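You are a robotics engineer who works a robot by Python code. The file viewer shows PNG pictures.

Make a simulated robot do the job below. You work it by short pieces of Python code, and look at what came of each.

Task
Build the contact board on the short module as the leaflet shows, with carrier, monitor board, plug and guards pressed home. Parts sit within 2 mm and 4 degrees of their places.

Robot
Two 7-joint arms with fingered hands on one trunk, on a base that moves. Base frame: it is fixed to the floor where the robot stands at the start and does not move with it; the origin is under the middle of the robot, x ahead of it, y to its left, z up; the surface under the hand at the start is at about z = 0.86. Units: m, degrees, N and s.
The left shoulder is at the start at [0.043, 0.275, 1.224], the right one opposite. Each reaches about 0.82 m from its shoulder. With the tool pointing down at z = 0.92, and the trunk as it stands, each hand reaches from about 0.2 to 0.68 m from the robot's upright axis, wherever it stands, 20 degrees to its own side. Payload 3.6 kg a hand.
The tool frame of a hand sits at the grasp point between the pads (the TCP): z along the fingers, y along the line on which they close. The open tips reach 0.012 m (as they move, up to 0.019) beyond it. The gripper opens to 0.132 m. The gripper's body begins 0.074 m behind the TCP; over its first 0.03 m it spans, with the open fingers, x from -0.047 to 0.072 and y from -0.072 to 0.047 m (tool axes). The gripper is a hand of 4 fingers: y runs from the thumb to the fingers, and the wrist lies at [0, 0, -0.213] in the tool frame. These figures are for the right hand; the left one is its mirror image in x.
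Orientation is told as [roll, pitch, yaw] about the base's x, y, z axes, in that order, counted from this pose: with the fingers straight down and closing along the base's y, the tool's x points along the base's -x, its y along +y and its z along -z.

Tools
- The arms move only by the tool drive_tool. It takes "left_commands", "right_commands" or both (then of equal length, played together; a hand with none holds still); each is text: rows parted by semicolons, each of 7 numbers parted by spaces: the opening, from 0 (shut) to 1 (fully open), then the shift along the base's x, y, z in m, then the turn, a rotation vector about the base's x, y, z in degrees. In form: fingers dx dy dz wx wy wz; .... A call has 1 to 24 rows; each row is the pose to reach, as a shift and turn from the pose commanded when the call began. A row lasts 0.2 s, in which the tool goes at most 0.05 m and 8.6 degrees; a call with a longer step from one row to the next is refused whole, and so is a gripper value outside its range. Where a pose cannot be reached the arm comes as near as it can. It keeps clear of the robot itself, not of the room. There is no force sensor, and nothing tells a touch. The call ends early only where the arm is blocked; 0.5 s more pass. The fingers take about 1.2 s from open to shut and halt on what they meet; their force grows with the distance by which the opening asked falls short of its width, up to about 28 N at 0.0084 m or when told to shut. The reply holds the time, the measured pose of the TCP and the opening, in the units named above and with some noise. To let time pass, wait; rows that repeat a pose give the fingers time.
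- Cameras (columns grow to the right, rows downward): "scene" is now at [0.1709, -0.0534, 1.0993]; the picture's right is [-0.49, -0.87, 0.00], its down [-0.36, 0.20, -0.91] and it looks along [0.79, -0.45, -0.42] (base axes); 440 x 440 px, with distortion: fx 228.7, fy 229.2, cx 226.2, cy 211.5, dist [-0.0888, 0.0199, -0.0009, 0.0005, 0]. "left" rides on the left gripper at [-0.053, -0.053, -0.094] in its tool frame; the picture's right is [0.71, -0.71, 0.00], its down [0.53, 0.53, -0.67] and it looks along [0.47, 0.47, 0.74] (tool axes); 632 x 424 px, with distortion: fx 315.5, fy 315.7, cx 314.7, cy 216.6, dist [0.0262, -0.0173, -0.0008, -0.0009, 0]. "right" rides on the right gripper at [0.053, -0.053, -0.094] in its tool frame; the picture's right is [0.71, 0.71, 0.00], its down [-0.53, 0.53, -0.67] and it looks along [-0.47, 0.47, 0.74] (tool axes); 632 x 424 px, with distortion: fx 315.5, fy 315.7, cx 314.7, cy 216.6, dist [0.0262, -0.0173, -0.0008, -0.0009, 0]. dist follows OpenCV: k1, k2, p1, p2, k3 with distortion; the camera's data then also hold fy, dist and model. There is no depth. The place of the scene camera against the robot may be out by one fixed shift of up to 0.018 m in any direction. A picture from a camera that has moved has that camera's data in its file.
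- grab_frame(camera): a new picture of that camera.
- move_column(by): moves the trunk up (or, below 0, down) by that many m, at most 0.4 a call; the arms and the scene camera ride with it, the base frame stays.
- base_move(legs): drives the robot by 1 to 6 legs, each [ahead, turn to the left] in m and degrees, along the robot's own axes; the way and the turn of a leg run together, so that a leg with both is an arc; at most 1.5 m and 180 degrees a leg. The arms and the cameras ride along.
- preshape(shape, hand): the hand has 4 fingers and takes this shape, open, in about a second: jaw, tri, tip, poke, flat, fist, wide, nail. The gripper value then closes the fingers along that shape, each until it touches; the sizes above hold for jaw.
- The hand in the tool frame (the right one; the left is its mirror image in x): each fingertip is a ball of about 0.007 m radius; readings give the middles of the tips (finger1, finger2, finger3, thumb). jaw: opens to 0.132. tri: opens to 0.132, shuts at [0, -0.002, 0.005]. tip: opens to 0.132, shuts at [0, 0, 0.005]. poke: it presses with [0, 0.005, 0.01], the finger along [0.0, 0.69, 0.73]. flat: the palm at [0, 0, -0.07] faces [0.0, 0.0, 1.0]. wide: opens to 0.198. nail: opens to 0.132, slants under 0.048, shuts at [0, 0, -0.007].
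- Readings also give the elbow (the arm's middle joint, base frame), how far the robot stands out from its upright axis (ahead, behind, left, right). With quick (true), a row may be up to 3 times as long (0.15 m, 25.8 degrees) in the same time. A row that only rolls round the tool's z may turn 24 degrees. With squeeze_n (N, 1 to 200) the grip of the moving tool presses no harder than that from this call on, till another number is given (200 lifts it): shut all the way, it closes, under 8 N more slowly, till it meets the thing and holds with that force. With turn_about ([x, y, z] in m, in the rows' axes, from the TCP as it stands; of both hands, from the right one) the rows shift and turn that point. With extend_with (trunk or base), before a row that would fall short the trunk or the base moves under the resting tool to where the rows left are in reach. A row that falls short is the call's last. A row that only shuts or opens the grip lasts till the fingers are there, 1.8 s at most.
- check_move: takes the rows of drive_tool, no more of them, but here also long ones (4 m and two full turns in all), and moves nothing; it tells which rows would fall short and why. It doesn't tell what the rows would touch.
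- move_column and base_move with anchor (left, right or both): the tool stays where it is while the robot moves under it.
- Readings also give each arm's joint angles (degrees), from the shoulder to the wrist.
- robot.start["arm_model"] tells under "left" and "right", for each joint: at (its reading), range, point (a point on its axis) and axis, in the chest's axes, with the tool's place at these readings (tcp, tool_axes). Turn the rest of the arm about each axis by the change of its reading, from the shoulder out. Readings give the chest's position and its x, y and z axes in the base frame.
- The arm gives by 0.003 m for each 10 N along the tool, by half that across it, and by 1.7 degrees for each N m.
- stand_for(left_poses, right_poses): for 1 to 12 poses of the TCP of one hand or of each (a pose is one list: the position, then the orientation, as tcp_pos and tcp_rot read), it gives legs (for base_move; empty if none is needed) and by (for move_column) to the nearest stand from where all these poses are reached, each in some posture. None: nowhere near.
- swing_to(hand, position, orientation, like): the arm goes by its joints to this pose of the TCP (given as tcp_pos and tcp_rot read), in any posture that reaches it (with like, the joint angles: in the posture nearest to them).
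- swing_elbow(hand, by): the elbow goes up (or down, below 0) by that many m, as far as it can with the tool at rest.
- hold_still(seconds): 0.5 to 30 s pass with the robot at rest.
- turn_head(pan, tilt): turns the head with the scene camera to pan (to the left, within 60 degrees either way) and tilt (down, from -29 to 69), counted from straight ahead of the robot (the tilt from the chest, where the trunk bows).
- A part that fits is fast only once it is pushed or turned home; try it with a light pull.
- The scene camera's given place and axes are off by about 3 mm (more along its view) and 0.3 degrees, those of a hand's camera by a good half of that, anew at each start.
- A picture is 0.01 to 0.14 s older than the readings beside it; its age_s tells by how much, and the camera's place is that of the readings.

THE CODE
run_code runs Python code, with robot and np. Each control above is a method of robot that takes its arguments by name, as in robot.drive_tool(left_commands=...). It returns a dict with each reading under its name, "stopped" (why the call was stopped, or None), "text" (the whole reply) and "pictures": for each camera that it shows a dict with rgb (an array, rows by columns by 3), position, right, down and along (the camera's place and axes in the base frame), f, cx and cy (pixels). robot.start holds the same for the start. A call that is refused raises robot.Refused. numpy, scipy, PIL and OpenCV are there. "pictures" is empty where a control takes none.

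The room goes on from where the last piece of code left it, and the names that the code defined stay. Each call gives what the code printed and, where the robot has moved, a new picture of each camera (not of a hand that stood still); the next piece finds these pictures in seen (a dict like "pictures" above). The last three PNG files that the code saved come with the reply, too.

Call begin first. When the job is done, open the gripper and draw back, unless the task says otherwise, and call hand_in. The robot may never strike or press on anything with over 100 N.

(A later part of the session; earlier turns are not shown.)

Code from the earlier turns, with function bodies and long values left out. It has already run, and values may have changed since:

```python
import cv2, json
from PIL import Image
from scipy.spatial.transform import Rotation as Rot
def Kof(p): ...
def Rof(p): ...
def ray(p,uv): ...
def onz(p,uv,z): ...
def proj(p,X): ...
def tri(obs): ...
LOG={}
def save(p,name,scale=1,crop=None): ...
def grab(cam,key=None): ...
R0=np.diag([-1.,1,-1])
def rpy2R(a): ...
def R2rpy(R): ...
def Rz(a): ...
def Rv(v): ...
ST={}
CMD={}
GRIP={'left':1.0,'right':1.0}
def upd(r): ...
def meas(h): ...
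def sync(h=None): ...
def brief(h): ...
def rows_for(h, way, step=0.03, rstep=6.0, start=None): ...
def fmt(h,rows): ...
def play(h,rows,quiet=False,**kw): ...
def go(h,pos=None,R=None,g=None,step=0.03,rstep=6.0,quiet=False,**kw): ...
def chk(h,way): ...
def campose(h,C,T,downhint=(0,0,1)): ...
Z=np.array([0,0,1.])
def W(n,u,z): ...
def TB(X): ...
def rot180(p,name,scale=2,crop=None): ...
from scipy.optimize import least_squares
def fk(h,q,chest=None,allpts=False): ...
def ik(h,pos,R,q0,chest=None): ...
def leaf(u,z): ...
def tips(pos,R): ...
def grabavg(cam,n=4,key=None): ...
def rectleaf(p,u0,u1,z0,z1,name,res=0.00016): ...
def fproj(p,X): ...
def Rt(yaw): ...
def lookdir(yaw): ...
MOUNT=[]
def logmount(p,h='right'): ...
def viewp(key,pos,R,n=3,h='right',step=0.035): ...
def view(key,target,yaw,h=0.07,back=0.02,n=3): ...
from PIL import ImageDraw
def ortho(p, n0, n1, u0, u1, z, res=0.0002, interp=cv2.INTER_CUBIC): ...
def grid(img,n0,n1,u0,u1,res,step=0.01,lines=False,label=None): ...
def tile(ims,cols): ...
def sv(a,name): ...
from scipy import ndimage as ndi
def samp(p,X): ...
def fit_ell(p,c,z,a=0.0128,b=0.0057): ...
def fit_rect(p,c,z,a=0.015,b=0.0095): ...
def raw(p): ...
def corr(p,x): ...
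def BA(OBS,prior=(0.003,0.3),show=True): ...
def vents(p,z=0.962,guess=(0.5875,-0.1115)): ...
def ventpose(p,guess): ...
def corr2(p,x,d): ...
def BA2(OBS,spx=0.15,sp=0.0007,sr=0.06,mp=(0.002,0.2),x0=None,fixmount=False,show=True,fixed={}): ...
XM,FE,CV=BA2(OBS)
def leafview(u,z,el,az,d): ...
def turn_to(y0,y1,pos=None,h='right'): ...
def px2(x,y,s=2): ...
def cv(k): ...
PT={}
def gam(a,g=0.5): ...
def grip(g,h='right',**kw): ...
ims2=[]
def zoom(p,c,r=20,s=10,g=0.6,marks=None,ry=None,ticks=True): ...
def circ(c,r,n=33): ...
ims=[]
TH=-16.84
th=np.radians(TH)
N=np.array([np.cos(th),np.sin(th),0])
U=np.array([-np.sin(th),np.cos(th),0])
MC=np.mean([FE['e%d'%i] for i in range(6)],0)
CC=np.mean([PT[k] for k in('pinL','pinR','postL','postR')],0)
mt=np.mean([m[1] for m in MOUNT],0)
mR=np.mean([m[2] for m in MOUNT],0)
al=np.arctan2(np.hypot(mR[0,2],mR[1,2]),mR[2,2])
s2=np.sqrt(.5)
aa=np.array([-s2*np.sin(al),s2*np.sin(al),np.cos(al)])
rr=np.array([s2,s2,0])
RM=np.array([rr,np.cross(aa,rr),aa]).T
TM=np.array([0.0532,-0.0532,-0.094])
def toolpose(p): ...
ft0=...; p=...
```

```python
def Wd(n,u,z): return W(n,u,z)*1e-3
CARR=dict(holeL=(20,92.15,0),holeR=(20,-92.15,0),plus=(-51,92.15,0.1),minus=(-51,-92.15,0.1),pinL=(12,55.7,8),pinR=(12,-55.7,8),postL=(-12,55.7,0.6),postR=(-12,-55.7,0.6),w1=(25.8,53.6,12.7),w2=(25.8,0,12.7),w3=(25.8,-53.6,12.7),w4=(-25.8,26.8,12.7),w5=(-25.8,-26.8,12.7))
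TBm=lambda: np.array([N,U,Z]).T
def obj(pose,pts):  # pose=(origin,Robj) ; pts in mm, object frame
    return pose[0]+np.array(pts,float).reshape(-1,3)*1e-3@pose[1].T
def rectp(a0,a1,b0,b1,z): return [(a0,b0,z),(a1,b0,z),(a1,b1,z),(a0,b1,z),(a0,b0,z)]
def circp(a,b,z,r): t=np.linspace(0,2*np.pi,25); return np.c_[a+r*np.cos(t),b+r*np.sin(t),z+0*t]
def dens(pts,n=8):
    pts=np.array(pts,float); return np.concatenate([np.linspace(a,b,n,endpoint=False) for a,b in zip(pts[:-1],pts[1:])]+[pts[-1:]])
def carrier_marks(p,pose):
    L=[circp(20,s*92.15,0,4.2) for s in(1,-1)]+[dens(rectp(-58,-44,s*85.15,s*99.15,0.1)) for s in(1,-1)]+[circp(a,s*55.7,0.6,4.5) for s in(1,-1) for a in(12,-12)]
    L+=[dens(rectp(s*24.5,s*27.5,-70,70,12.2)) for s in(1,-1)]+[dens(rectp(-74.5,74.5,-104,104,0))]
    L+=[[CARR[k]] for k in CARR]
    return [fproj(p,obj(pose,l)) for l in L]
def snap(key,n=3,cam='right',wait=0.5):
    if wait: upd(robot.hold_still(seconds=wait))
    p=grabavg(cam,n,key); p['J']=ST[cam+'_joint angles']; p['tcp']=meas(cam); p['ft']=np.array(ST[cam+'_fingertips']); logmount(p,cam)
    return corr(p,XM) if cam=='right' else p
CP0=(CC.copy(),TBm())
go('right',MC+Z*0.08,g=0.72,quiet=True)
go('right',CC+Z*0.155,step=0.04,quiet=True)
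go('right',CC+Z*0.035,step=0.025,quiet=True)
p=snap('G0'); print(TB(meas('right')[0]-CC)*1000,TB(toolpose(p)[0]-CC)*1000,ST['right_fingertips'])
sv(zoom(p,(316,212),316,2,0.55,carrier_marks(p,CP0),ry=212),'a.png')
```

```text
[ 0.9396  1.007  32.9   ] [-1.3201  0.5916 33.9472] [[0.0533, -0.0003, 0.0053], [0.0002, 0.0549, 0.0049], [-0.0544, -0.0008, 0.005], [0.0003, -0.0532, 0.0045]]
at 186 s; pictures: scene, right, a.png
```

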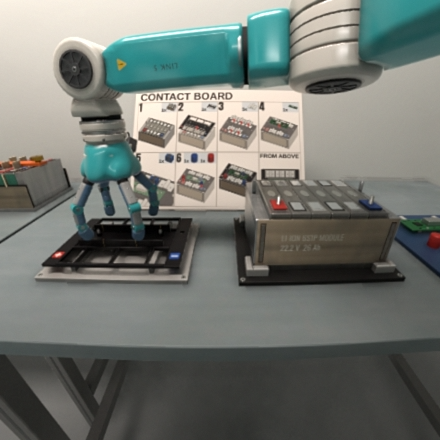

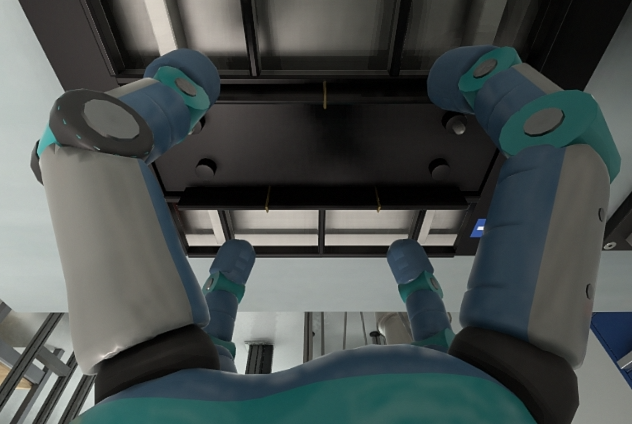

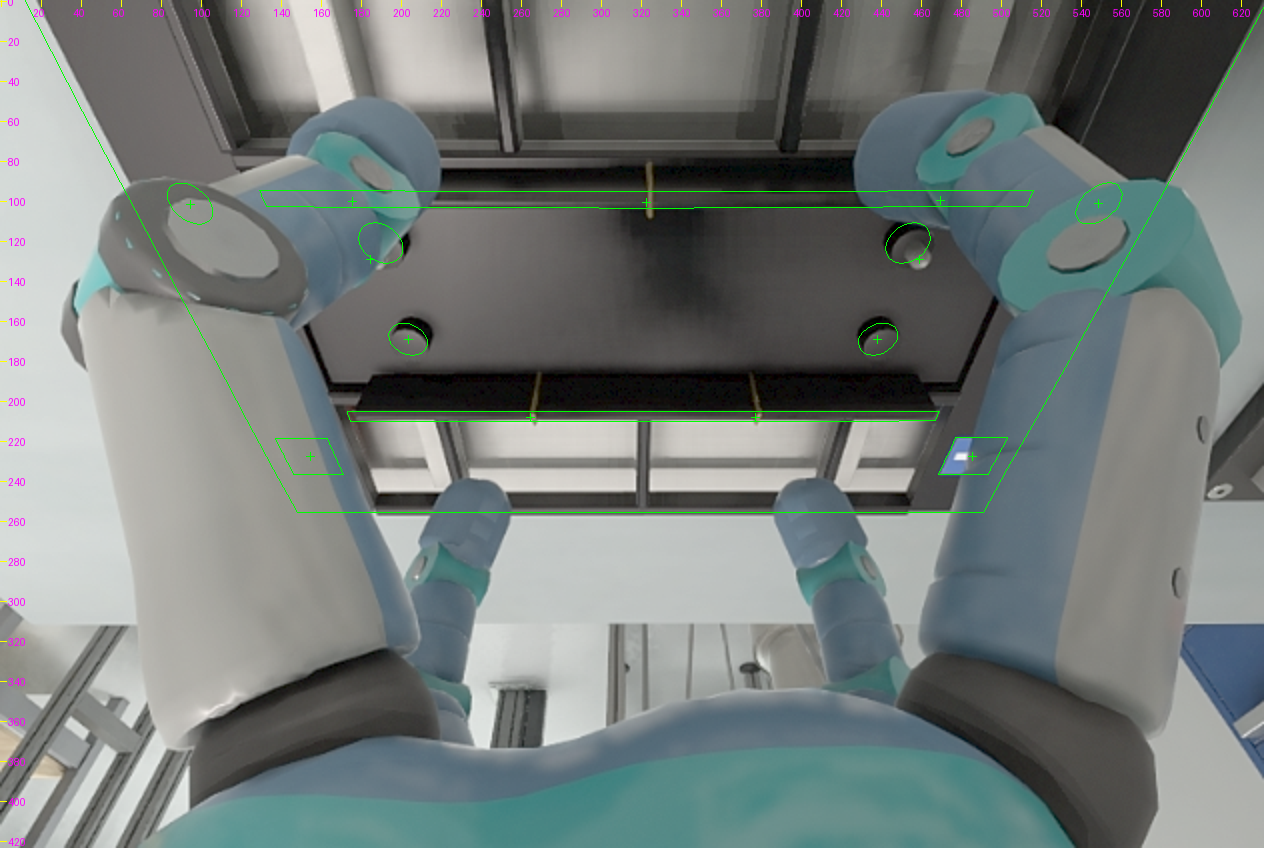

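```python
def rel(p,O): print('tcp',(TB(p['tcp'][0]-O)*1000).round(1),'cam',(TB(toolpose(p)[0]-O)*1000).round(1),'rpy',(Rot.from_matrix(TBm().T@toolpose(p)[1]@R0.T).as_euler('xyz',degrees=True)).round(2),'w',ST['right_grip_width'],'ft',(p['ft']*1000).round(1).tolist())
go('right',CC+Wd(0,-0.3,14.3),step=0.007,quiet=True)
p=snap('G1'); rel(p,CC)
grip(0.0,squeeze_n=15)
p2=snap('G2'); rel(p2,CC)
sv(zoom(p,(316,150),316,2,0.55,carrier_marks(p,CP0),ry=150),'a.png')
sv(zoom(p2,(316,150),316,2,0.55,carrier_marks(p2,CP0),ry=150),'b.png')
```

```text
tcp [ 1.6  0.9 13.3] cam [-0.8  1.2 13.7] rpy [ -0.05   0.01 135.08] w 0.0932 ft [[53.3, -0.3, 5.3], [0.2, 54.9, 4.9], [-54.4, -0.8, 5.0], [0.3, -53.2, 4.5]]
grip 0.0 t 188.7 w 0.0764 [[0.0451, -0.0002, 0.0052], [0.0004, 0.0454, 0.0045], [-0.0444, 0.0007, 0.0043], [0.0002, -0.0455, 0.0057]]
tcp [ 1.7  0.8 13.2] cam [-0.7  1.1 13.6] rpy [ -0.03   0.02 135.07] w 0.0751 ft [[43.7, 0.2, 4.8], [0.3, 44.1, 5.3], [-44.4, 0.7, 4.3], [0.2, -45.5, 5.7]]
at 189 s; pictures: scene, right, a.png, b.png
```

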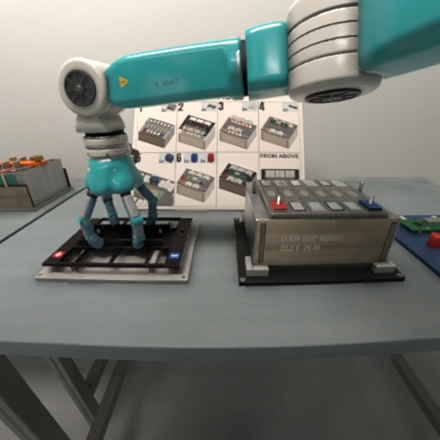

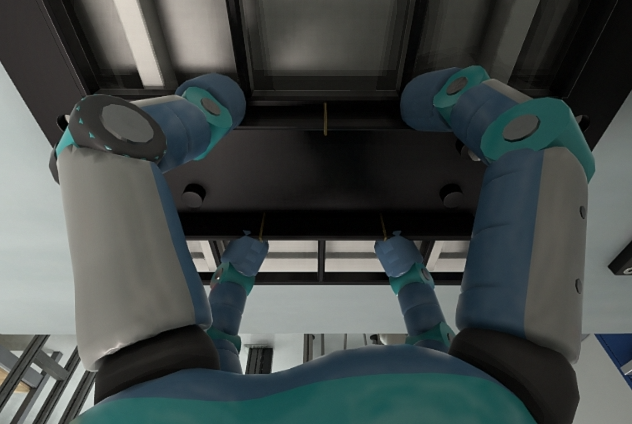

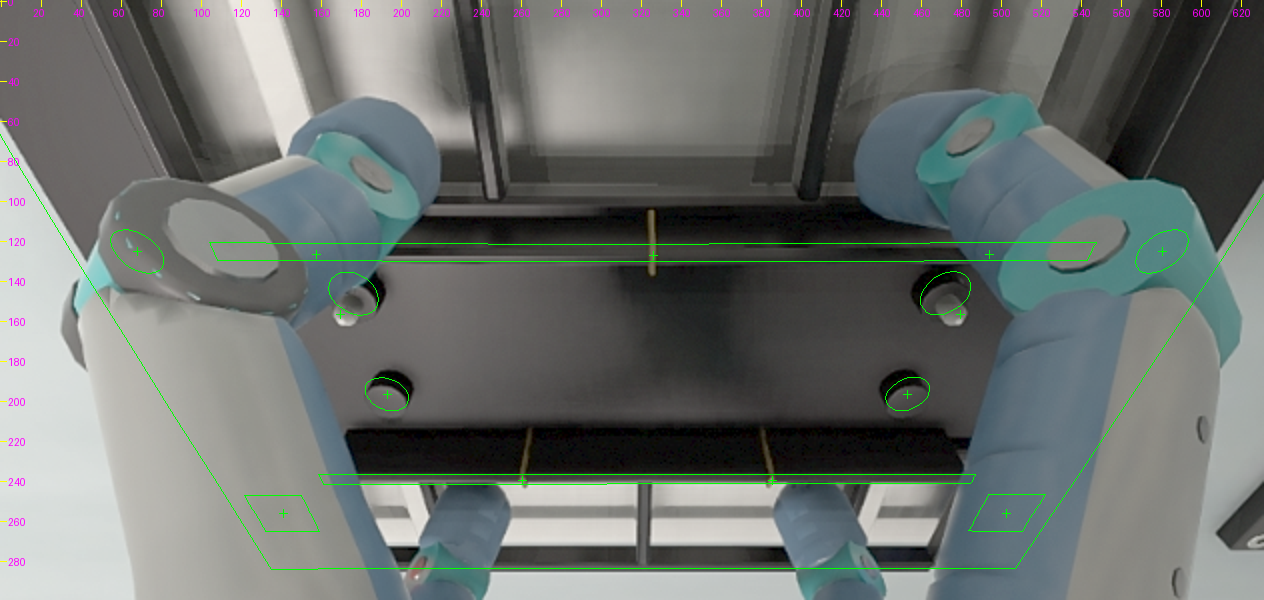

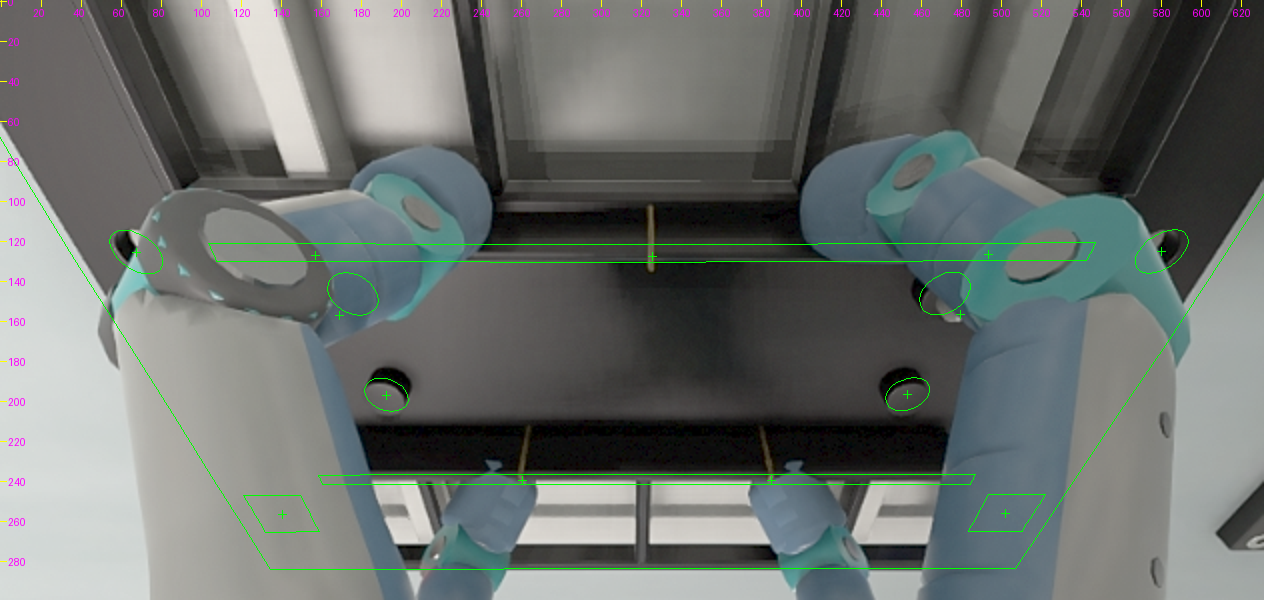

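```python
go('right',CMD['right'][0]+Z*0.015,step=0.005,quiet=True)
p3=snap('G3'); rel(p3,CC)
def held(p_ref,pose_ref,p):  # carry an object pose along with the camera
    A=Rof(p)@Rof(p_ref).T
    return (p['position']+A@(pose_ref[0]-p_ref['position']),A@pose_ref[1])
sv(zoom(p3,(316,150),316,2,0.55,carrier_marks(p3,held(p2,CP0,p3)),ry=150),'a.png')
sv(zoom(grab('scene'),(120,235),100,6,0.7,ry=60),'b.png')
```

```text
tcp [ 2.2  0.1 29.1] cam [ 0.  -0.4 28.8] rpy [ -0.08   0.03 135.05] w 0.0751 ft [[43.7, 0.2, 4.8], [0.3, 44.1, 5.3], [-44.4, 0.7, 4.3], [0.2, -45.5, 5.7]]
at 191 s; pictures: scene, right, a.png, b.png
```

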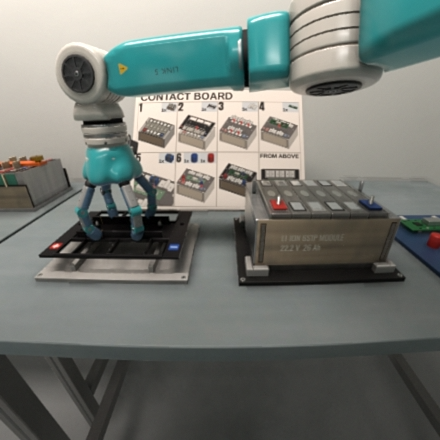

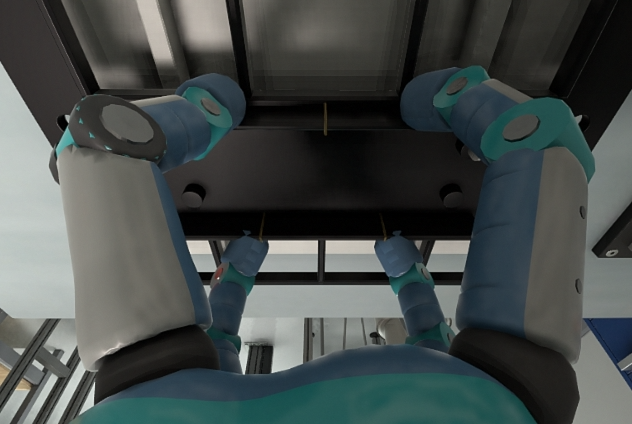

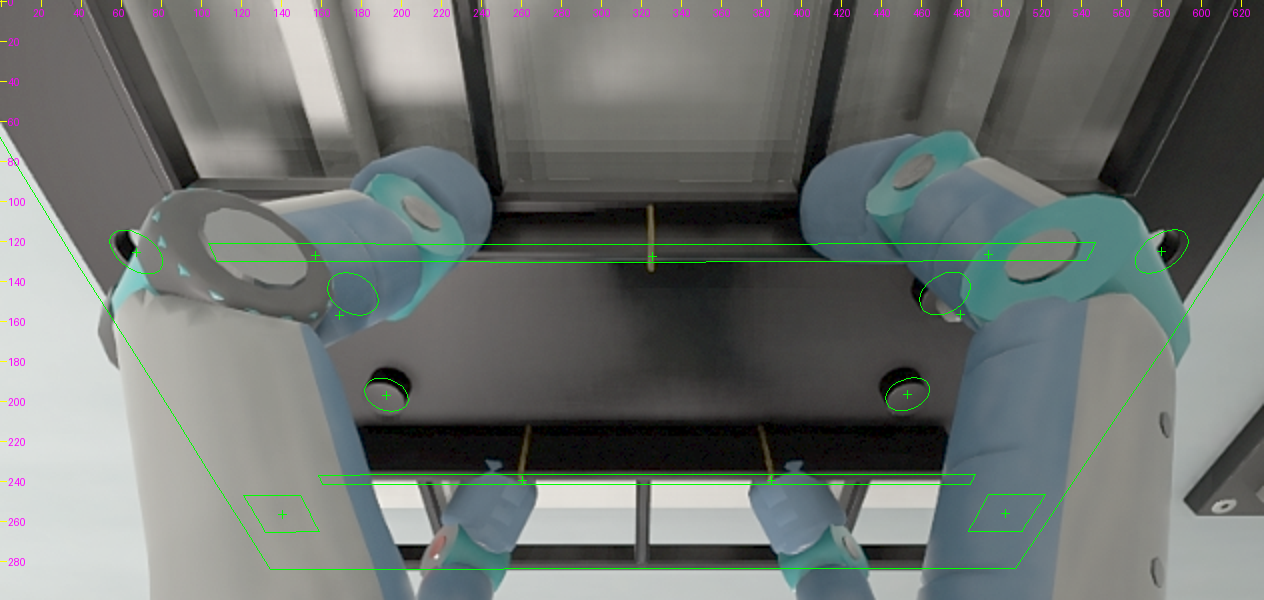

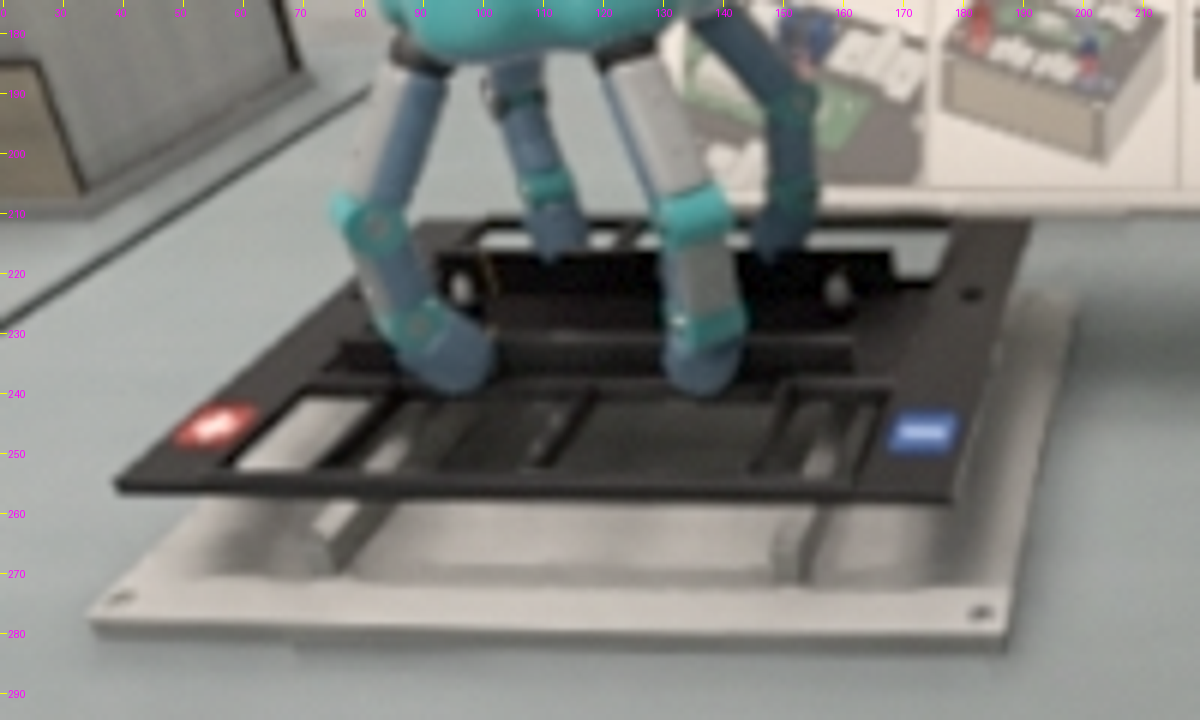

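```python
def track(pa,pb,uvs,r=10,search=8,g=0.5):
    A=gam(pa['rgb'],g).astype(np.float32);B=gam(pb['rgb'],g).astype(np.float32);out=[]
    for uv in uvs:
        rx,ry=(r,r) if np.isscalar(r) else r
        S=4
        ta=cv2.resize(cv2.getRectSubPix(A,(2*rx+1,2*ry+1),tuple(map(float,uv))),None,fx=S,fy=S,interpolation=cv2.INTER_CUBIC)
        tb=cv2.resize(cv2.getRectSubPix(B,(2*(rx+search)+1,2*(ry+search)+1),tuple(map(float,uv))),None,fx=S,fy=S,interpolation=cv2.INTER_CUBIC)
        m=cv2.matchTemplate(tb,ta,cv2.TM_CCOEFF_NORMED); y,x=np.unravel_index(m.argmax(),m.shape)
        dx=dy=0
        if 0<x<m.shape[1]-1: dx=0.5*(m[y,x-1]-m[y,x+1])/(m[y,x-1]-2*m[y,x]+m[y,x+1])
        if 0<y<m.shape[0]-1: dy=0.5*(m[y-1,x]-m[y+1,x])/(m[y-1,x]-2*m[y,x]+m[y+1,x])
        out.append([(x+dx)/S-search,(y+dy)/S-search,m.max()])
    return np.array(out)
TP=[(194,193),(452,193),(325,120),(263,222),(383,222)]
print(track(LOG['G1'],LOG['G2'],TP,(10,12)));print(track(LOG['G2'],LOG['G3'],TP,(10,12)))
go('right',CC+Z*0.135,step=0.015,quiet=True)
go('right',MC+Z*0.06,step=0.02,quiet=True)
p4=snap('G4'); rel(p4,MC); print(track(LOG['G2'],LOG['G4'],TP,(10,12)))
MP=(MC.copy(),TBm())
def module_marks(p,pose=None):
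    pose=pose or MP
    L=[dens(rectp(a-15,a+15,b-9.5,b+9.5,1.0)) for a in(51,-51) for b in 26.77*(np.arange(6)-2.5)]
    L+=[circp(20,s*92.15,14.1,1.5) for s in(1,-1)]+[circp(-51,s*66.9,15.4,2.5) for s in(1,-1)]
    return [(fproj(p,obj(pose,l)),(255,0,255)) for l in L]
sv(zoom(p4,(316,150),316,2,0.55,module_marks(p4),ry=150),'a.png')
q=cv('M135');sv(zoom(q,(316,150),316,2,0.8,module_marks(q),ry=150),'b.png')
```

```text
[[-1.1893 -1.3996  0.9912]
 [-0.0706 -1.2208  0.9853]
 [-0.5371 -2.1798  0.9661]
 [-0.7956 -1.4692  0.9273]
 [-0.5187 -1.695   0.8785]]
[[-0.012   0.0006  0.9968]
 [-0.0592 -0.058   0.9907]
 [ 0.0119 -0.1749  0.9792]
 [-0.0104 -0.0651  0.9446]
 [ 0.0133 -0.0343  0.921 ]]
tcp [ 2.5  1.2 60.1] cam [ 1.1  1.2 58.8] rpy [  0.02   0.09 135.03] w 0.0749 ft [[43.7, 0.2, 4.8], [0.3, 44.1, 5.3], [-44.4, 0.7, 4.3], [0.2, -45.5, 5.7]]
[[-0.2452  0.0149  0.9872]
 [-0.1993 -0.0138  0.9607]
 [ 0.0388 -0.3157  0.9693]
 [-0.1652 -0.045   0.8928]
 [-0.0933  0.0024  0.9154]]
at 197 s; pictures: scene, right, a.png, b.png
```

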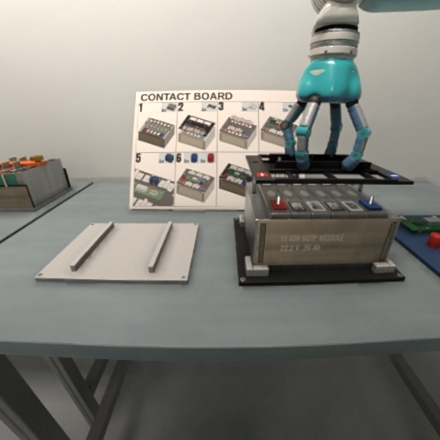

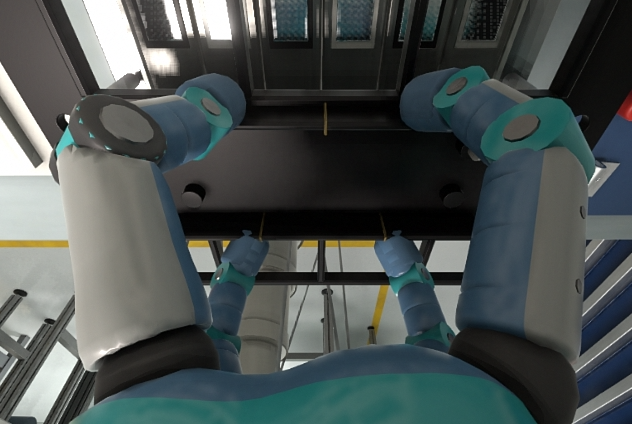

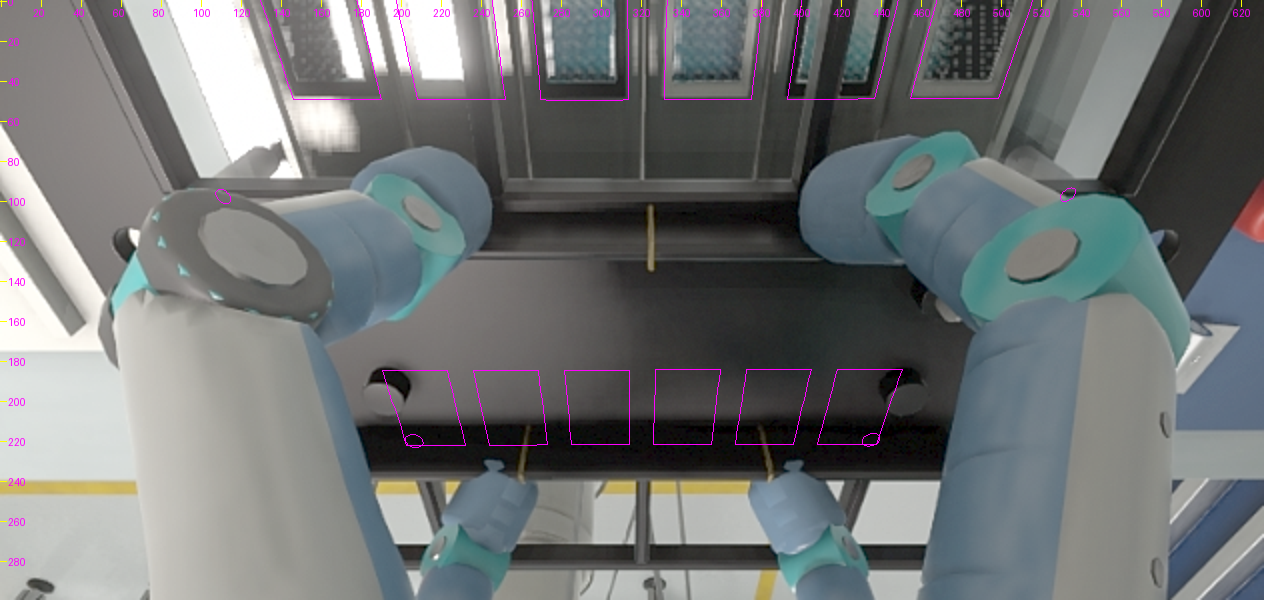

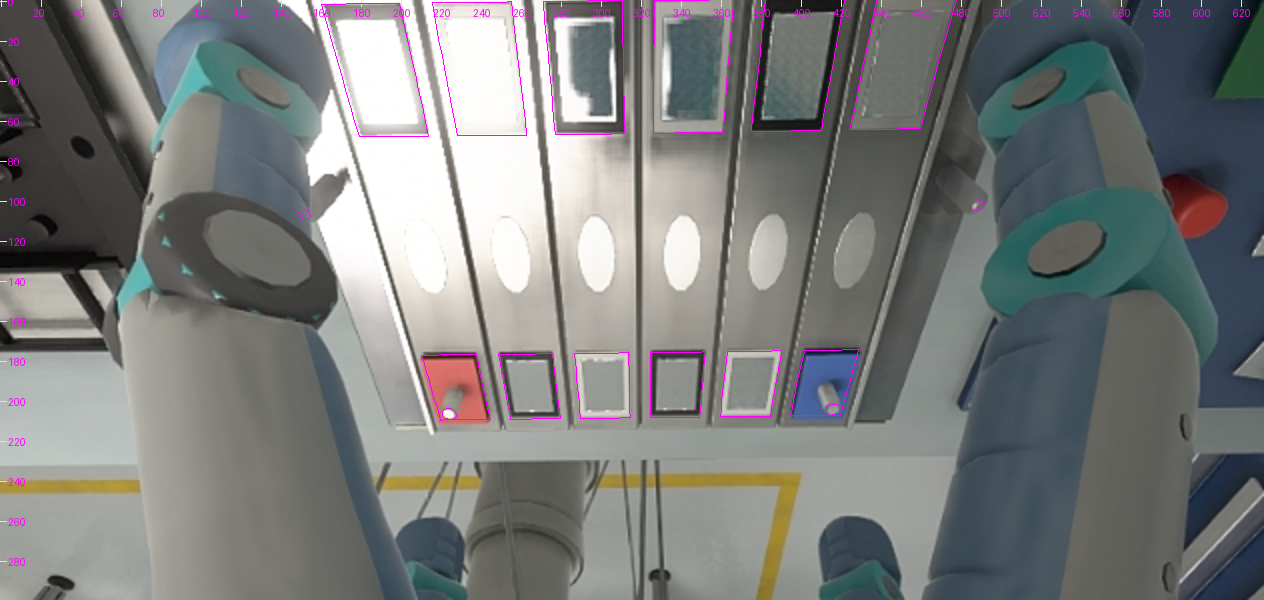

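```python
def seg(a,b,pol=0,n=8,ch='g'):
    # pol=+1: brighter on the left of a->b seen from above (n up, u left)
    a=np.array(a,float);b=np.array(b,float);t=np.linspace(0,1,n)[:,None]
    return dict(P=a+(b-a)*t,T=np.tile((b-a)/np.linalg.norm(b-a),(n,1)),pol=pol,ch=ch)
def arc(a,b,z,r,pol=0,t0=0,t1=360,n=16,ch='g'):
    # counter-clockwise from +n toward +u; left = inside
    t=np.radians(np.linspace(t0,t1,n,endpoint=(t1-t0)<360))
    return dict(P=np.c_[a+r*np.cos(t),b+r*np.sin(t),z+0*t],T=np.c_[-np.sin(t),np.cos(t),0*t],pol=pol,ch=ch)
def box(a0,a1,b0,b1,z,pol=0,n=6,m=0.15,ch='g',sides='RFLN'):
    # pol=+1: brighter inside.  R: u=b0, F: n=a1 (far), L: u=b1, N: n=a0 (near)
    c=np.array([(a0,b0,z),(a1,b0,z),(a1,b1,z),(a0,b1,z),(a0,b0,z)],float)
    return [seg(c[i]+(c[i+1]-c[i])*m,c[i+1]-(c[i+1]-c[i])*m,pol,n,ch) for i in range(4) if 'RFLN'[i] in sides]
def chan(p,ch):
    key='ch_'+ch
    if key not in p:
        a=gam(p['rgb'],0.7).astype(float)
        v={'g':a.mean(2),'r':a[...,0]-a[...,1:].mean(2),'b':a[...,2]-a[...,0],'gr':a[...,1]-(a[...,0]+a[...,2])/2,'y':a[...,0]-a[...,2]}[ch]
        p[key]=ndi.spline_filter(v,3)
    return p[key]
def dpose(pose,x): # x: mm,deg in table axes
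    return (pose[0]+Wd(*x[:3]),Rv(TBm()@np.array(x[3:6]))@pose[1])
def edgefit(ps,pose,E,sig=(3,3,0.01,0.01,0.01,2),ws=(4,2,1.5),ming=4,spx=0.3,cam=False,dbg=None):
    if isinstance(ps,dict): ps=[(ps,E)]
    x=np.zeros(6); sig=np.array(sig,float)
    for w in ws:
        M=[]; cur=dpose(pose,x)
        for p,EE in ps:
          H,Wi=p['rgb'].shape[:2]
          for j,e in enumerate(EE):
            uv=fproj(p,obj(cur,e['P'])); t=fproj(p,obj(cur,e['P']+e['T']*0.1))-uv; t/=np.linalg.norm(t,axis=1,keepdims=True)
            nr=np.c_[t[:,1],-t[:,0]]
            s=np.arange(-w-1.5,w+1.51,0.1); v=0
            for dt in(-0.7,0,0.7):
                q=uv[:,None]+nr[:,None]*s[None,:,None]+t[:,None]*dt
                v=v+ndi.map_coordinates(chan(p,e['ch']),[q[...,1],q[...,0]],order=3,prefilter=False,mode='nearest')/3
            g=ndi.gaussian_filter1d(v,4,axis=1,order=1)*10; g=g*e['pol'] if e['pol'] else np.abs(g)
            g=g[:,15:-15]; s=s[15:-15]; k=g.argmax(1)
            for i in range(len(uv)):
                if 0<k[i]<len(s)-1 and g[i,k[i]]>ming and 2<uv[i,0]<Wi-3 and 2<uv[i,1]<H-3 and not ('mask' in p and p['mask'][int(uv[i,1]),int(uv[i,0])]):
                    M.append((p,e['P'][i],nr[i],uv[i]+nr[i]*s[k[i]],j))
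        if len(M)<3: return None
        grp=[(p,[m for m in M if m[0] is p]) for p,_ in ps]; grp=[(p,np.array([m[1] for m in g]),np.array([m[2] for m in g]),np.array([m[3] for m in g])) for p,g in grp if g]
        def f(x):
            cur=dpose(pose,x)
            return np.r_[np.concatenate([((fproj(p,obj(cur,P))-Q)*Nn).sum(1)/spx for p,P,Nn,Q in grp]),x/sig]
        r=least_squares(f,x,loss=lambda z:np.where(np.arange(len(z))<len(M),np.array([4*np.log1p(z/4),1/(1+z/4),-0.25/(1+z/4)**2]),np.array([z,1+0*z,0*z])),x_scale=np.minimum(sig,1)); x=r.x
    res=r.fun[:-6]*spx; js=np.array([m[4] for m in M])
    info=dict(x=x,n=len(M),med=np.median(np.abs(res)),per={int(j):(round(float(np.median(res[js==j])),2),int((js==j).sum())) for j in set(js)},M=M,sd=np.sqrt(np.diag(np.linalg.inv(r.jac.T@r.jac))))
    return dpose(pose,x),info
def show(r,label=''): print(label,'x',r[1]['x'].round(2),'n',r[1]['n'],'med %.2f'%r[1]['med'],r[1]['per'])
def emarks(p,pose,E,col=(0,255,0)): return [(fproj(p,obj(pose,e['P'])),col) for e in E]
# module black frames
cb=lambda i:26.77*(2.5-i)
EMb=sum([box(36,66,cb(i)-9.5,cb(i)+9.5,1.0,-1) for i in(0,2,4)],[])
EMf=sum([box(-66,-36,cb(i)-9.5,cb(i)+9.5,1.0,-1) for i in(1,3)],[])
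for k in ['M135','M45','M225','MT1','MT2','M0','M270']:
    show(edgefit(cv(k),MP,EMb+EMf),k)
EM4=box(36,66,cb(2)-9.5,cb(2)+9.5,1.0,-1,sides='RLN',n=12)+box(36,66,cb(4)-9.5,cb(4)+9.5,1.0,-1,sides='RN',n=12)+box(36,66,cb(0)-9.5,cb(0)+9.5,1.0,-1,sides='RLN',n=8)+box(36,66,cb(3)-9.5,cb(3)+9.5,1.0,1,sides='RLN',n=12)+box(36,66,cb(5)-9.5,cb(5)+9.5,1.0,1,sides='RLN',n=12)
show(edgefit(p4,MP,EM4,sig=(3,3,0.7,.01,.01,.2),ming=2),'G4')
```

```text
M135 x [ 0.47 -0.16 -0.01 -0.   -0.   -0.08] n 102 med 0.40 {0: (0.24, 6), 2: (-0.84, 6), 3: (0.16, 6), 4: (-0.26, 6), 6: (-0.24, 6), 7: (0.51, 6), 8: (-0.81, 6), 10: (0.11, 6), 11: (0.25, 6), 12: (-0.0, 6), 13: (0.49, 6), 14: (-0.25, 6), 15: (-0.7, 6), 16: (-0.35, 6), 17: (0.6, 6), 18: (-0.1, 6), 19: (-0.45, 6)}
M45 x [-0.28 -0.53 -0.01 -0.    0.   -0.07] n 116 med 0.22 {0: (0.08, 6), 1: (-0.47, 6), 2: (0.32, 6), 3: (-0.13, 6), 4: (0.27, 6), 5: (-0.59, 6), 6: (-0.08, 6), 7: (-0.01, 6), 8: (-0.29, 6), 9: (-0.75, 6), 10: (0.03, 6), 11: (0.0, 6), 12: (-0.04, 6), 13: (0.75, 6), 14: (-0.11, 6), 15: (-1.39, 6), 16: (-0.13, 6), 17: (0.98, 6), 18: (-0.31, 6), 19: (-1.43, 2)}
M225 x [-0.39  0.36 -0.01  0.    0.01  0.03] n 109 med 0.30 {0: (0.21, 6), 1: (-0.79, 3), 2: (-0.81, 6), 3: (-0.01, 6), 4: (-0.4, 6), 5: (-0.66, 6), 6: (0.1, 6), 7: (0.01, 6), 8: (-0.2, 6), 9: (-0.68, 6), 10: (0.6, 6), 11: (-0.07, 6), 12: (-0.2, 6), 13: (1.3, 6), 14: (-0.2, 6), 16: (-0.3, 6), 17: (0.83, 6), 18: (-0.15, 6), 19: (-1.48, 4)}
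MT1 x [-0.2  -0.13 -0.01 -0.    0.   -0.02] n 117 med 0.41 {0: (0.26, 6), 1: (-0.55, 6), 2: (-0.71, 6), 3: (0.1, 6), 4: (-0.39, 6), 5: (-0.86, 6), 6: (-0.26, 6), 7: (-0.13, 6), 8: (-0.59, 6), 9: (-0.88, 6), 10: (-0.06, 6), 11: (-0.12, 6), 12: (-0.01, 6), 13: (1.04, 6), 14: (-0.29, 6), 15: (-1.23, 3), 16: (-0.56, 6), 17: (0.62, 6), 18: (0.01, 6), 19: (-1.22, 6)}
MT2 x [-0.25 -0.03 -0.01 -0.    0.   -0.  ] n 116 med 0.42 {0: (0.12, 6), 1: (-0.54, 6), 2: (-0.72, 6), 3: (0.13, 6), 4: (-0.38, 6), 5: (-0.5, 6), 6: (-0.37, 6), 7: (-0.1, 6), 8: (-0.54, 6), 9: (-0.47, 6), 10: (0.13, 6), 11: (0.03, 6), 12: (-0.37, 6), 13: (0.76, 6), 14: (-0.38, 6), 15: (-1.36, 2), 16: (-0.52, 6), 17: (0.63, 6), 18: (-0.23, 6), 19: (-1.14, 6)}
M0 x [-0.44 -0.41 -0.01 -0.    0.01  0.04] n 120 med 0.44 {0: (0.2, 6), 1: (-0.48, 6), 2: (-0.1, 6), 3: (0.28, 6), 4: (-0.2, 6), 5: (-0.67, 6), 6: (-0.3, 6), 7: (0.47, 6), 8: (-0.81, 6), 9: (-0.82, 6), 10: (-0.09, 6), 11: (0.56, 6), 12: (0.2, 6), 13: (0.44, 6), 14: (-0.3, 6), 15: (-1.25, 6), 16: (-0.5, 6), 17: (0.45, 6), 18: (-0.05, 6), 19: (-1.41, 6)}
M270 x [-0.93  0.32 -0.01  0.    0.01 -0.07] n 108 med 0.30 {0: (-0.0, 6), 1: (-0.38, 6), 2: (-0.8, 6), 3: (0.04, 6), 4: (-0.31, 6), 5: (-0.3, 6), 6: (-0.3, 6), 7: (-0.03, 6), 8: (-0.31, 6), 9: (-0.27, 6), 10: (0.21, 6), 11: (-0.01, 6), 12: (-0.1, 6), 13: (1.2, 6), 14: (-0.6, 6), 16: (-0.5, 6), 17: (0.91, 6), 18: (0.1, 6)}
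G4 x [ 0.17  0.46 -1.38 -0.    0.   -0.04] n 110 med 0.11 {0: (-0.09, 7), 1: (-0.11, 7), 2: (0.1, 12), 3: (-0.39, 7), 4: (-0.4, 7), 5: (-0.29, 5), 6: (-0.21, 5), 7: (-0.1, 8), 8: (-0.39, 7), 9: (-0.41, 7), 10: (0.1, 12), 11: (0.01, 7), 12: (-0.91, 7), 13: (0.1, 12)}
at 197 s; pictures: none, as the robot has not moved
```

```python
def term(row,i,pol,sides,n=10): return box(row*50.5-14.85,row*50.5+14.85,cb(i)-9.35,cb(i)+9.35,1.0,pol,sides=sides,n=n)
EM4=term(1,2,-1,'RLN')+term(1,4,-1,'RN')+term(1,0,-1,'RLN')+term(1,3,1,'RLN')+term(1,5,1,'RLN')
def module_marks(p,pose=None):
    pose=pose or MP
    L=[dens(rectp(a-14.85,a+14.85,b-9.35,b+9.35,1.0)) for a in(50.5,-50.5) for b in 26.77*(np.arange(6)-2.5)]
    L+=[circp(20,s*92.15,14.1,1.5) for s in(1,-1)]+[circp(-50.5,s*66.9,15.4,2.5) for s in(1,-1)]
    return [(fproj(p,obj(pose,l)),(255,0,255)) for l in L]
CPH=dpose(CP0,[0.8,0.3,0,0,0,0])   # carrier pose as seen from picture G2
def relpose(a,b):  # a in frame b -> mm,deg
    return np.r_[b[1].T@(a[0]-b[0])*1000,np.degrees(Rot.from_matrix(b[1].T@a[1]).as_rotvec())].round(2)
r=edgefit(p4,MP,EM4,sig=(3,3,0.3,.01,.01,.1),ming=2); show(r); print('carrier in module',relpose(held(p2,CPH,p4),r[0]))
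def nudge(n=0,u=0,z=0,yaw=0,step=0.01,h='right',**kw):
    return go(h,CMD[h][0]+Wd(n,u,z),Rz(yaw)@CMD[h][1],step=step,quiet=True,**kw)
nudge(-2.2,0.1,-24)
p5=snap('G5'); rel(p5,MC); print(track(LOG['G2'],LOG['G5'],TP,(10,12)))
r=edgefit(p5,MP,EM4,sig=(3,3,0.3,.01,.01,.1),ming=2); show(r); print('carrier in module',relpose(held(p2,CPH,p5),r[0]))
sv(zoom(p5,(316,150),316,2,0.55,module_marks(p5,r[0]),ry=150),'a.png')
sv(zoom(grab('scene'),(320,200),100,6,0.7,ry=60),'b.png')
```

```text
x [ 0.57  0.43 -1.18 -0.    0.   -0.04] n 100 med 0.11 {0: (0.22, 6), 1: (0.33, 6), 2: (0.1, 10), 3: (-0.19, 6), 4: (-0.31, 6), 5: (0.37, 6), 6: (-0.02, 6), 7: (-0.09, 10), 8: (-0.24, 6), 9: (0.04, 6), 10: (0.04, 10), 11: (0.01, 6), 12: (-0.26, 6), 13: (0.08, 10)}
carrier in module [ 2.11 -0.08 46.34 -0.08 -0.01  0.01]
tcp [-0.3 -2.  35.7] cam [-0.8 -1.6 35.5] rpy [ -0.02  -0.05 135.13] w 0.0747 ft [[43.7, 0.2, 4.8], [0.3, 44.1, 5.3], [-44.4, 0.7, 4.3], [0.2, -45.5, 5.7]]
[[-0.1899 -0.1476  0.9824]
 [ 0.0616  0.2392  0.9533]
 [ 0.0404 -1.5182  0.932 ]
 [-0.0942 -0.2964  0.9066]
 [-0.0983  0.0059  0.8976]]
 x [-1.06 -0.47  1.15 -0.   -0.    0.16] n 61 med 0.15 {0: (-0.52, 6), 1: (-0.1, 7), 2: (0.66, 1), 3: (-0.11, 7), 4: (1.0, 4), 6: (0.04, 2), 7: (0.41, 2), 8: (1.24, 5), 10: (-0.14, 10), 11: (0.15, 4), 12: (-0.08, 7), 13: (0.0, 6)}
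carrier in module [ 1.75 -1.95 20.7   0.04  0.06 -0.09]
at 199 s; pictures: scene, right, a.png, b.png
```

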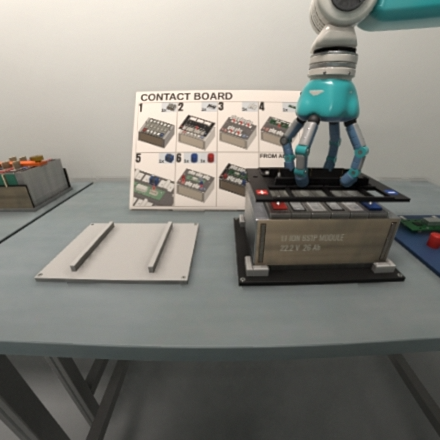

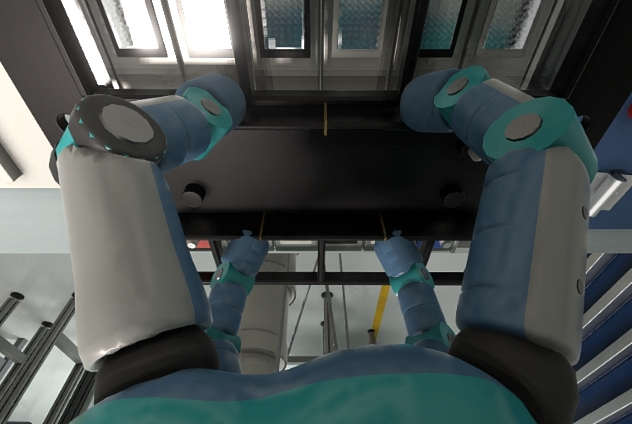

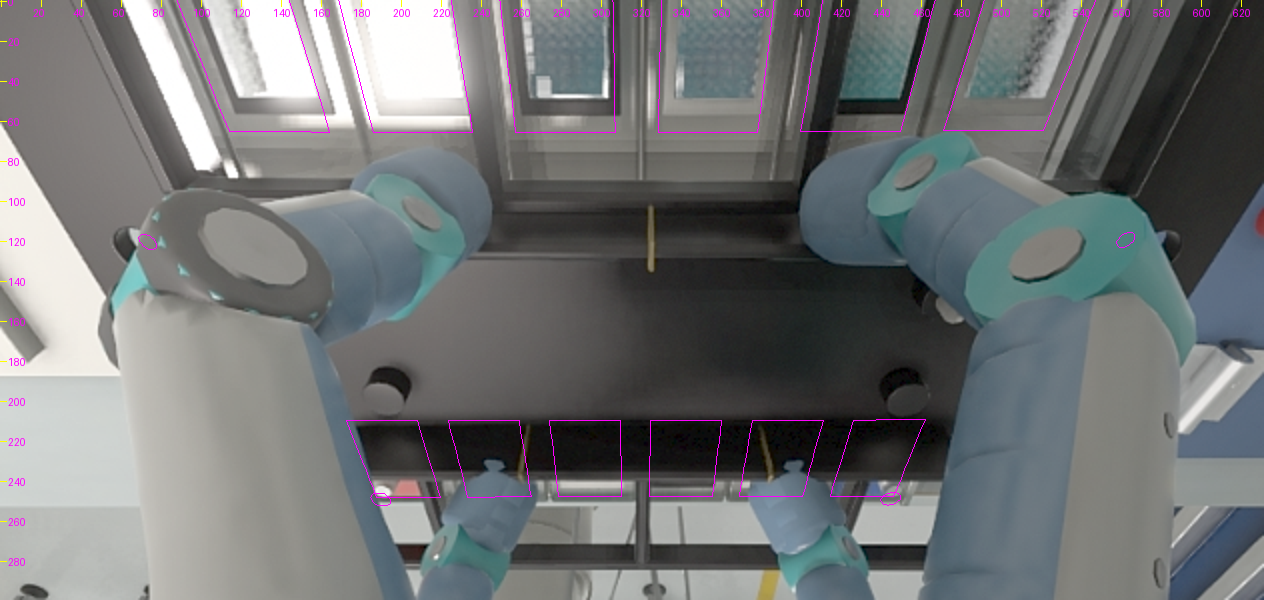

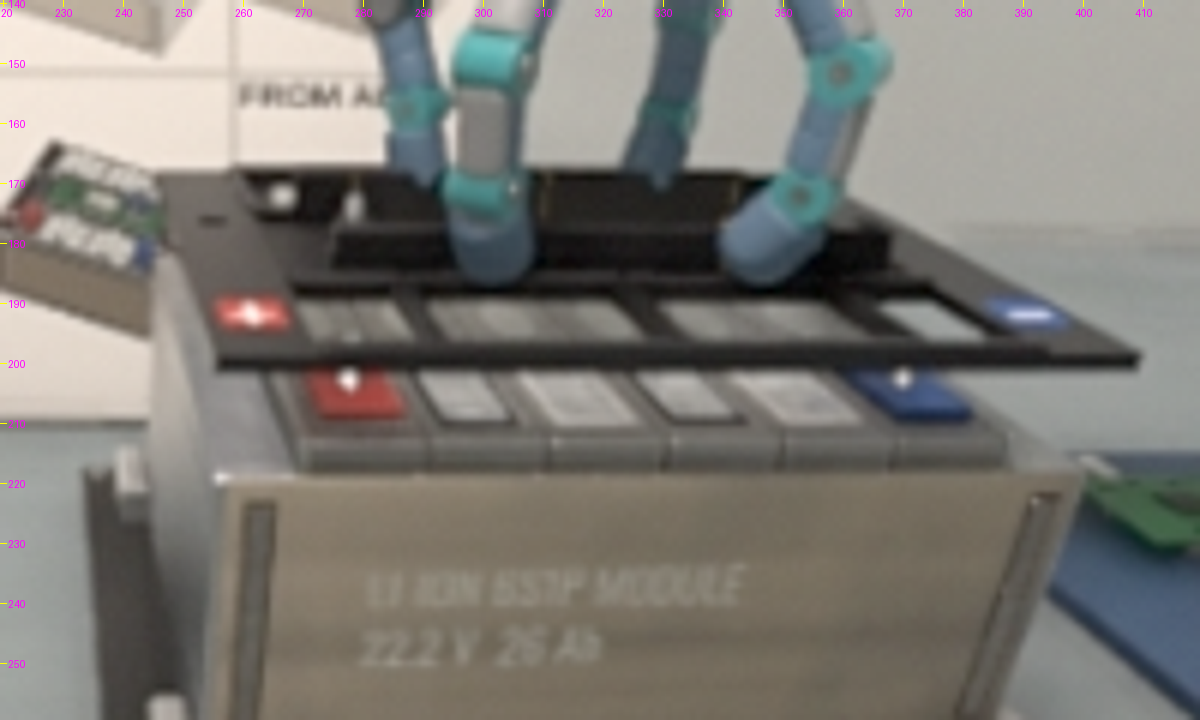

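```python
def coarse(ps,pose,E,rng=4,st=0.4,yaws=(0,),cap=25):
    if isinstance(ps,dict): ps=[(ps,E)]
    g=np.arange(-rng,rng+1e-6,st); best=(-1e9,None)
    dn,du=[a.ravel() for a in np.meshgrid(g,g)]; D=(dn[:,None]*N+du[:,None]*U)*1e-3
    for yw in yaws:
        cur=dpose(pose,[0,0,0,0,0,yw]); sc=np.zeros(len(D))
        for p,EE in ps:
            H,Wi=p['rgb'].shape[:2]
            for e in EE:
                X=obj(cur,e['P']); uv=fproj(p,X); t=fproj(p,obj(cur,e['P']+e['T']*0.1))-uv; t/=np.linalg.norm(t,axis=1,keepdims=True); nr=np.c_[t[:,1],-t[:,0]]
                q=fproj(p,(X[None]+D[:,None]).reshape(-1,3)).reshape(len(D),-1,2)
                f=lambda q:ndi.map_coordinates(chan(p,e['ch']),[q[...,1],q[...,0]],order=1,mode='nearest')
                gg=(f(q+nr)-f(q-nr))/2; gg=gg*e['pol'] if e['pol'] else np.abs(gg)
                ok=(q[...,0]>2)&(q[...,0]<Wi-3)&(q[...,1]>2)&(q[...,1]<H-3)
                sc+=(np.clip(gg,-cap,cap)*ok).sum(1)
        k=sc.argmax()
        if sc[k]>best[0]: best=(sc[k],[dn[k],du[k],0,0,0,yw])
    return dpose(pose,best[1]),best[1]
def fit(ps,pose,E=None,sig=(3,3,0.3,.01,.01,.1),rng=4,yaws=(0,),ming=3,ws=(2,1.5)):
    p0,x0=coarse(ps,pose,E,rng,yaws=yaws)
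    r=edgefit(ps,p0,E,sig=sig,ws=ws,ming=ming)
    r[1]['x']=r[1]['x']+np.array(x0); return r
r=fit(p5,MP,EM4); show(r); print('carrier in module',relpose(held(p2,CPH,p5),r[0]))
sv(zoom(p5,(316,150),316,2,0.55,module_marks(p5,r[0]),ry=150),'a.png')
print(LOG['G4']['J'],LOG['G5']['J'],ST['chest position'],ST['robot x, y, heading'])
```

```text
x [ 1.23 -1.49 -1.26 -0.    0.    0.13] n 92 med 0.20 {0: (0.11, 6), 1: (0.27, 6), 2: (0.2, 10), 3: (-0.3, 6), 4: (0.09, 8), 5: (0.43, 6), 6: (0.03, 6), 7: (0.01, 10), 8: (-0.22, 6), 9: (0.0, 6), 10: (-0.21, 10), 11: (0.91, 1), 12: (-0.28, 6), 13: (-0.11, 5)}
carrier in module [-0.53 -0.93 23.11  0.04  0.06 -0.07]
[62.5, 83.2, -55.4, 117.7, -84.8, 89.5, 33.8] [59.9, 82.6, -56.6, 118.5, -87.5, 86.9, 34.3] [0.0672, -0.031, 1.1983] [0.0619, -0.0297, 13.0]
at 199 s; pictures: a.png
```

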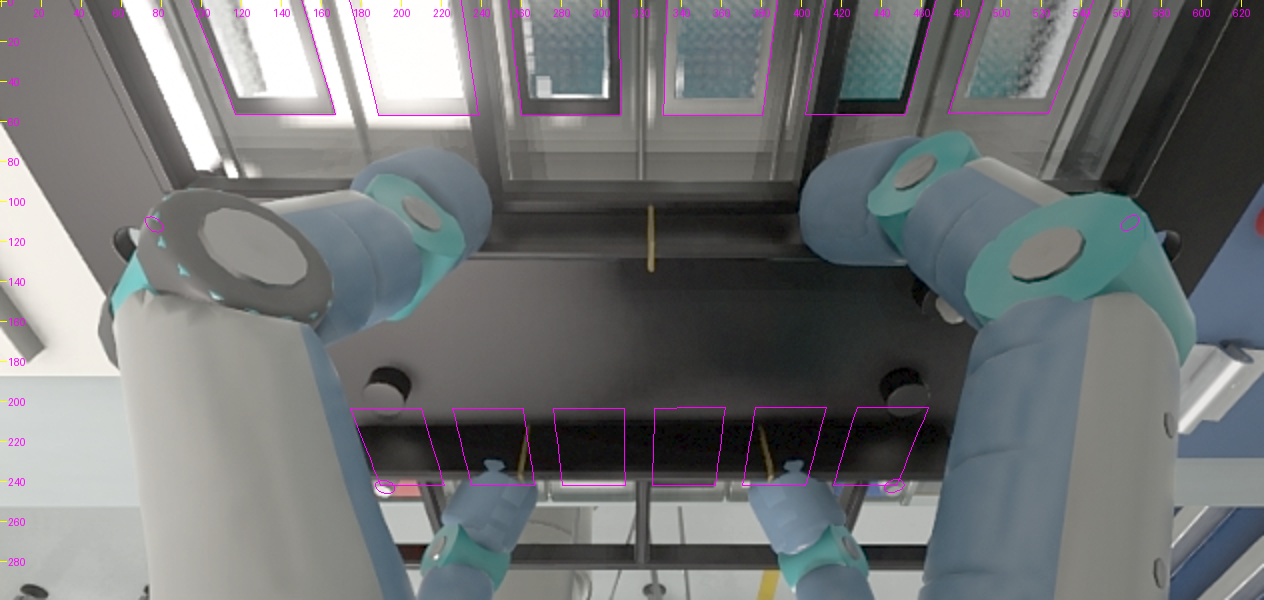

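```python
nudge(0.1,0.7,-3)
for i in range(4):
    p=snap('G6_%d'%i,2); r=fit(p,MP,EM4,sig=(3,3,0.1,.01,.01,.1),rng=3)
    print('cmd',(TB(CMD['right'][0]-MC)*1000).round(1),'car',relpose(held(p2,CPH,p),r[0]),r[1]['x'][:3].round(1),r[1]['n'],track(LOG['G2'],p,TP,(10,12))[[0,1,3],:2].round(1).tolist()); rel(p,MC)
    if i<3: nudge(0,0,-3)
sv(zoom(p,(316,150),316,2,0.55,module_marks(p,r[0]),ry=150),'a.png')
sv(zoom(grab('scene'),(320,200),100,6,0.7,ry=60),'b.png')
```

```text
cmd [-2.1  0.8 33. ] car [ 0.23 -0.32 18.87  0.03  0.01 -0.04] [ 0.7  0.5 -0.7] 100 [[-0.2, -0.1], [0.1, 0.3], [-0.1, -0.2]]
tcp [ 0.2 -0.3 32.2] cam [-0.6  1.  31.8] rpy [ -0.04  -0.01 135.12] w 0.0747 ft [[43.7, 0.2, 4.8], [0.3, 44.1, 5.3], [-44.4, 0.7, 4.3], [0.2, -45.5, 5.7]]
cmd [-2.1  0.8 30. ] car [-0.13 -0.03 17.04 -0.24 -0.2   0.1 ] [-0.1 -1.5 -0.6] 100 [[0.1, -0.8], [0.7, 0.3], [-0.0, -0.3]]
tcp [ 0.6  0.9 30. ] cam [-1.8 -0.7 30.1] rpy [  0.01   0.33 135.18] w 0.0747 ft [[43.7, 0.2, 4.8], [0.3, 44.1, 5.3], [-43.6, -0.2, 4.8], [0.2, -45.5, 5.7]]
cmd [-2.1  0.8 27. ] car [ 0.09 -0.3  14.17 -0.09 -0.01  0.12] [-0.1 -1.7 -0.2] 106 [[-0.3, -0.3], [0.2, 0.0], [-0.2, -0.1]]
tcp [ 0.4 -0.8 27.3] cam [-1.5 -1.1 27.6] rpy [  0.03   0.1  135.14] w 0.0747 ft [[43.7, 0.2, 4.8], [0.3, 44.1, 5.3], [-43.8, 0.4, 5.4], [0.2, -45.5, 5.7]]
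cmd [-2.1  0.8 24. ] car [-0.06 -0.15 11.03 -0.06 -0.25  0.11] [ 0.1 -0.9 -0.8] 106 [[-0.3, -0.4], [0.5, -0.0], [-0.1, -0.2]]
tcp [ 0.6 -0.2 24.8] cam [-1.5 -0.2 23.9] rpy [ -0.16   0.25 135.18] w 0.0747 ft [[43.7, 0.2, 4.8], [0.3, 44.1, 5.3], [-43.0, 0.5, 4.9], [0.2, -45.5, 5.7]]
at 203 s; pictures: scene, right, a.png, b.png
```

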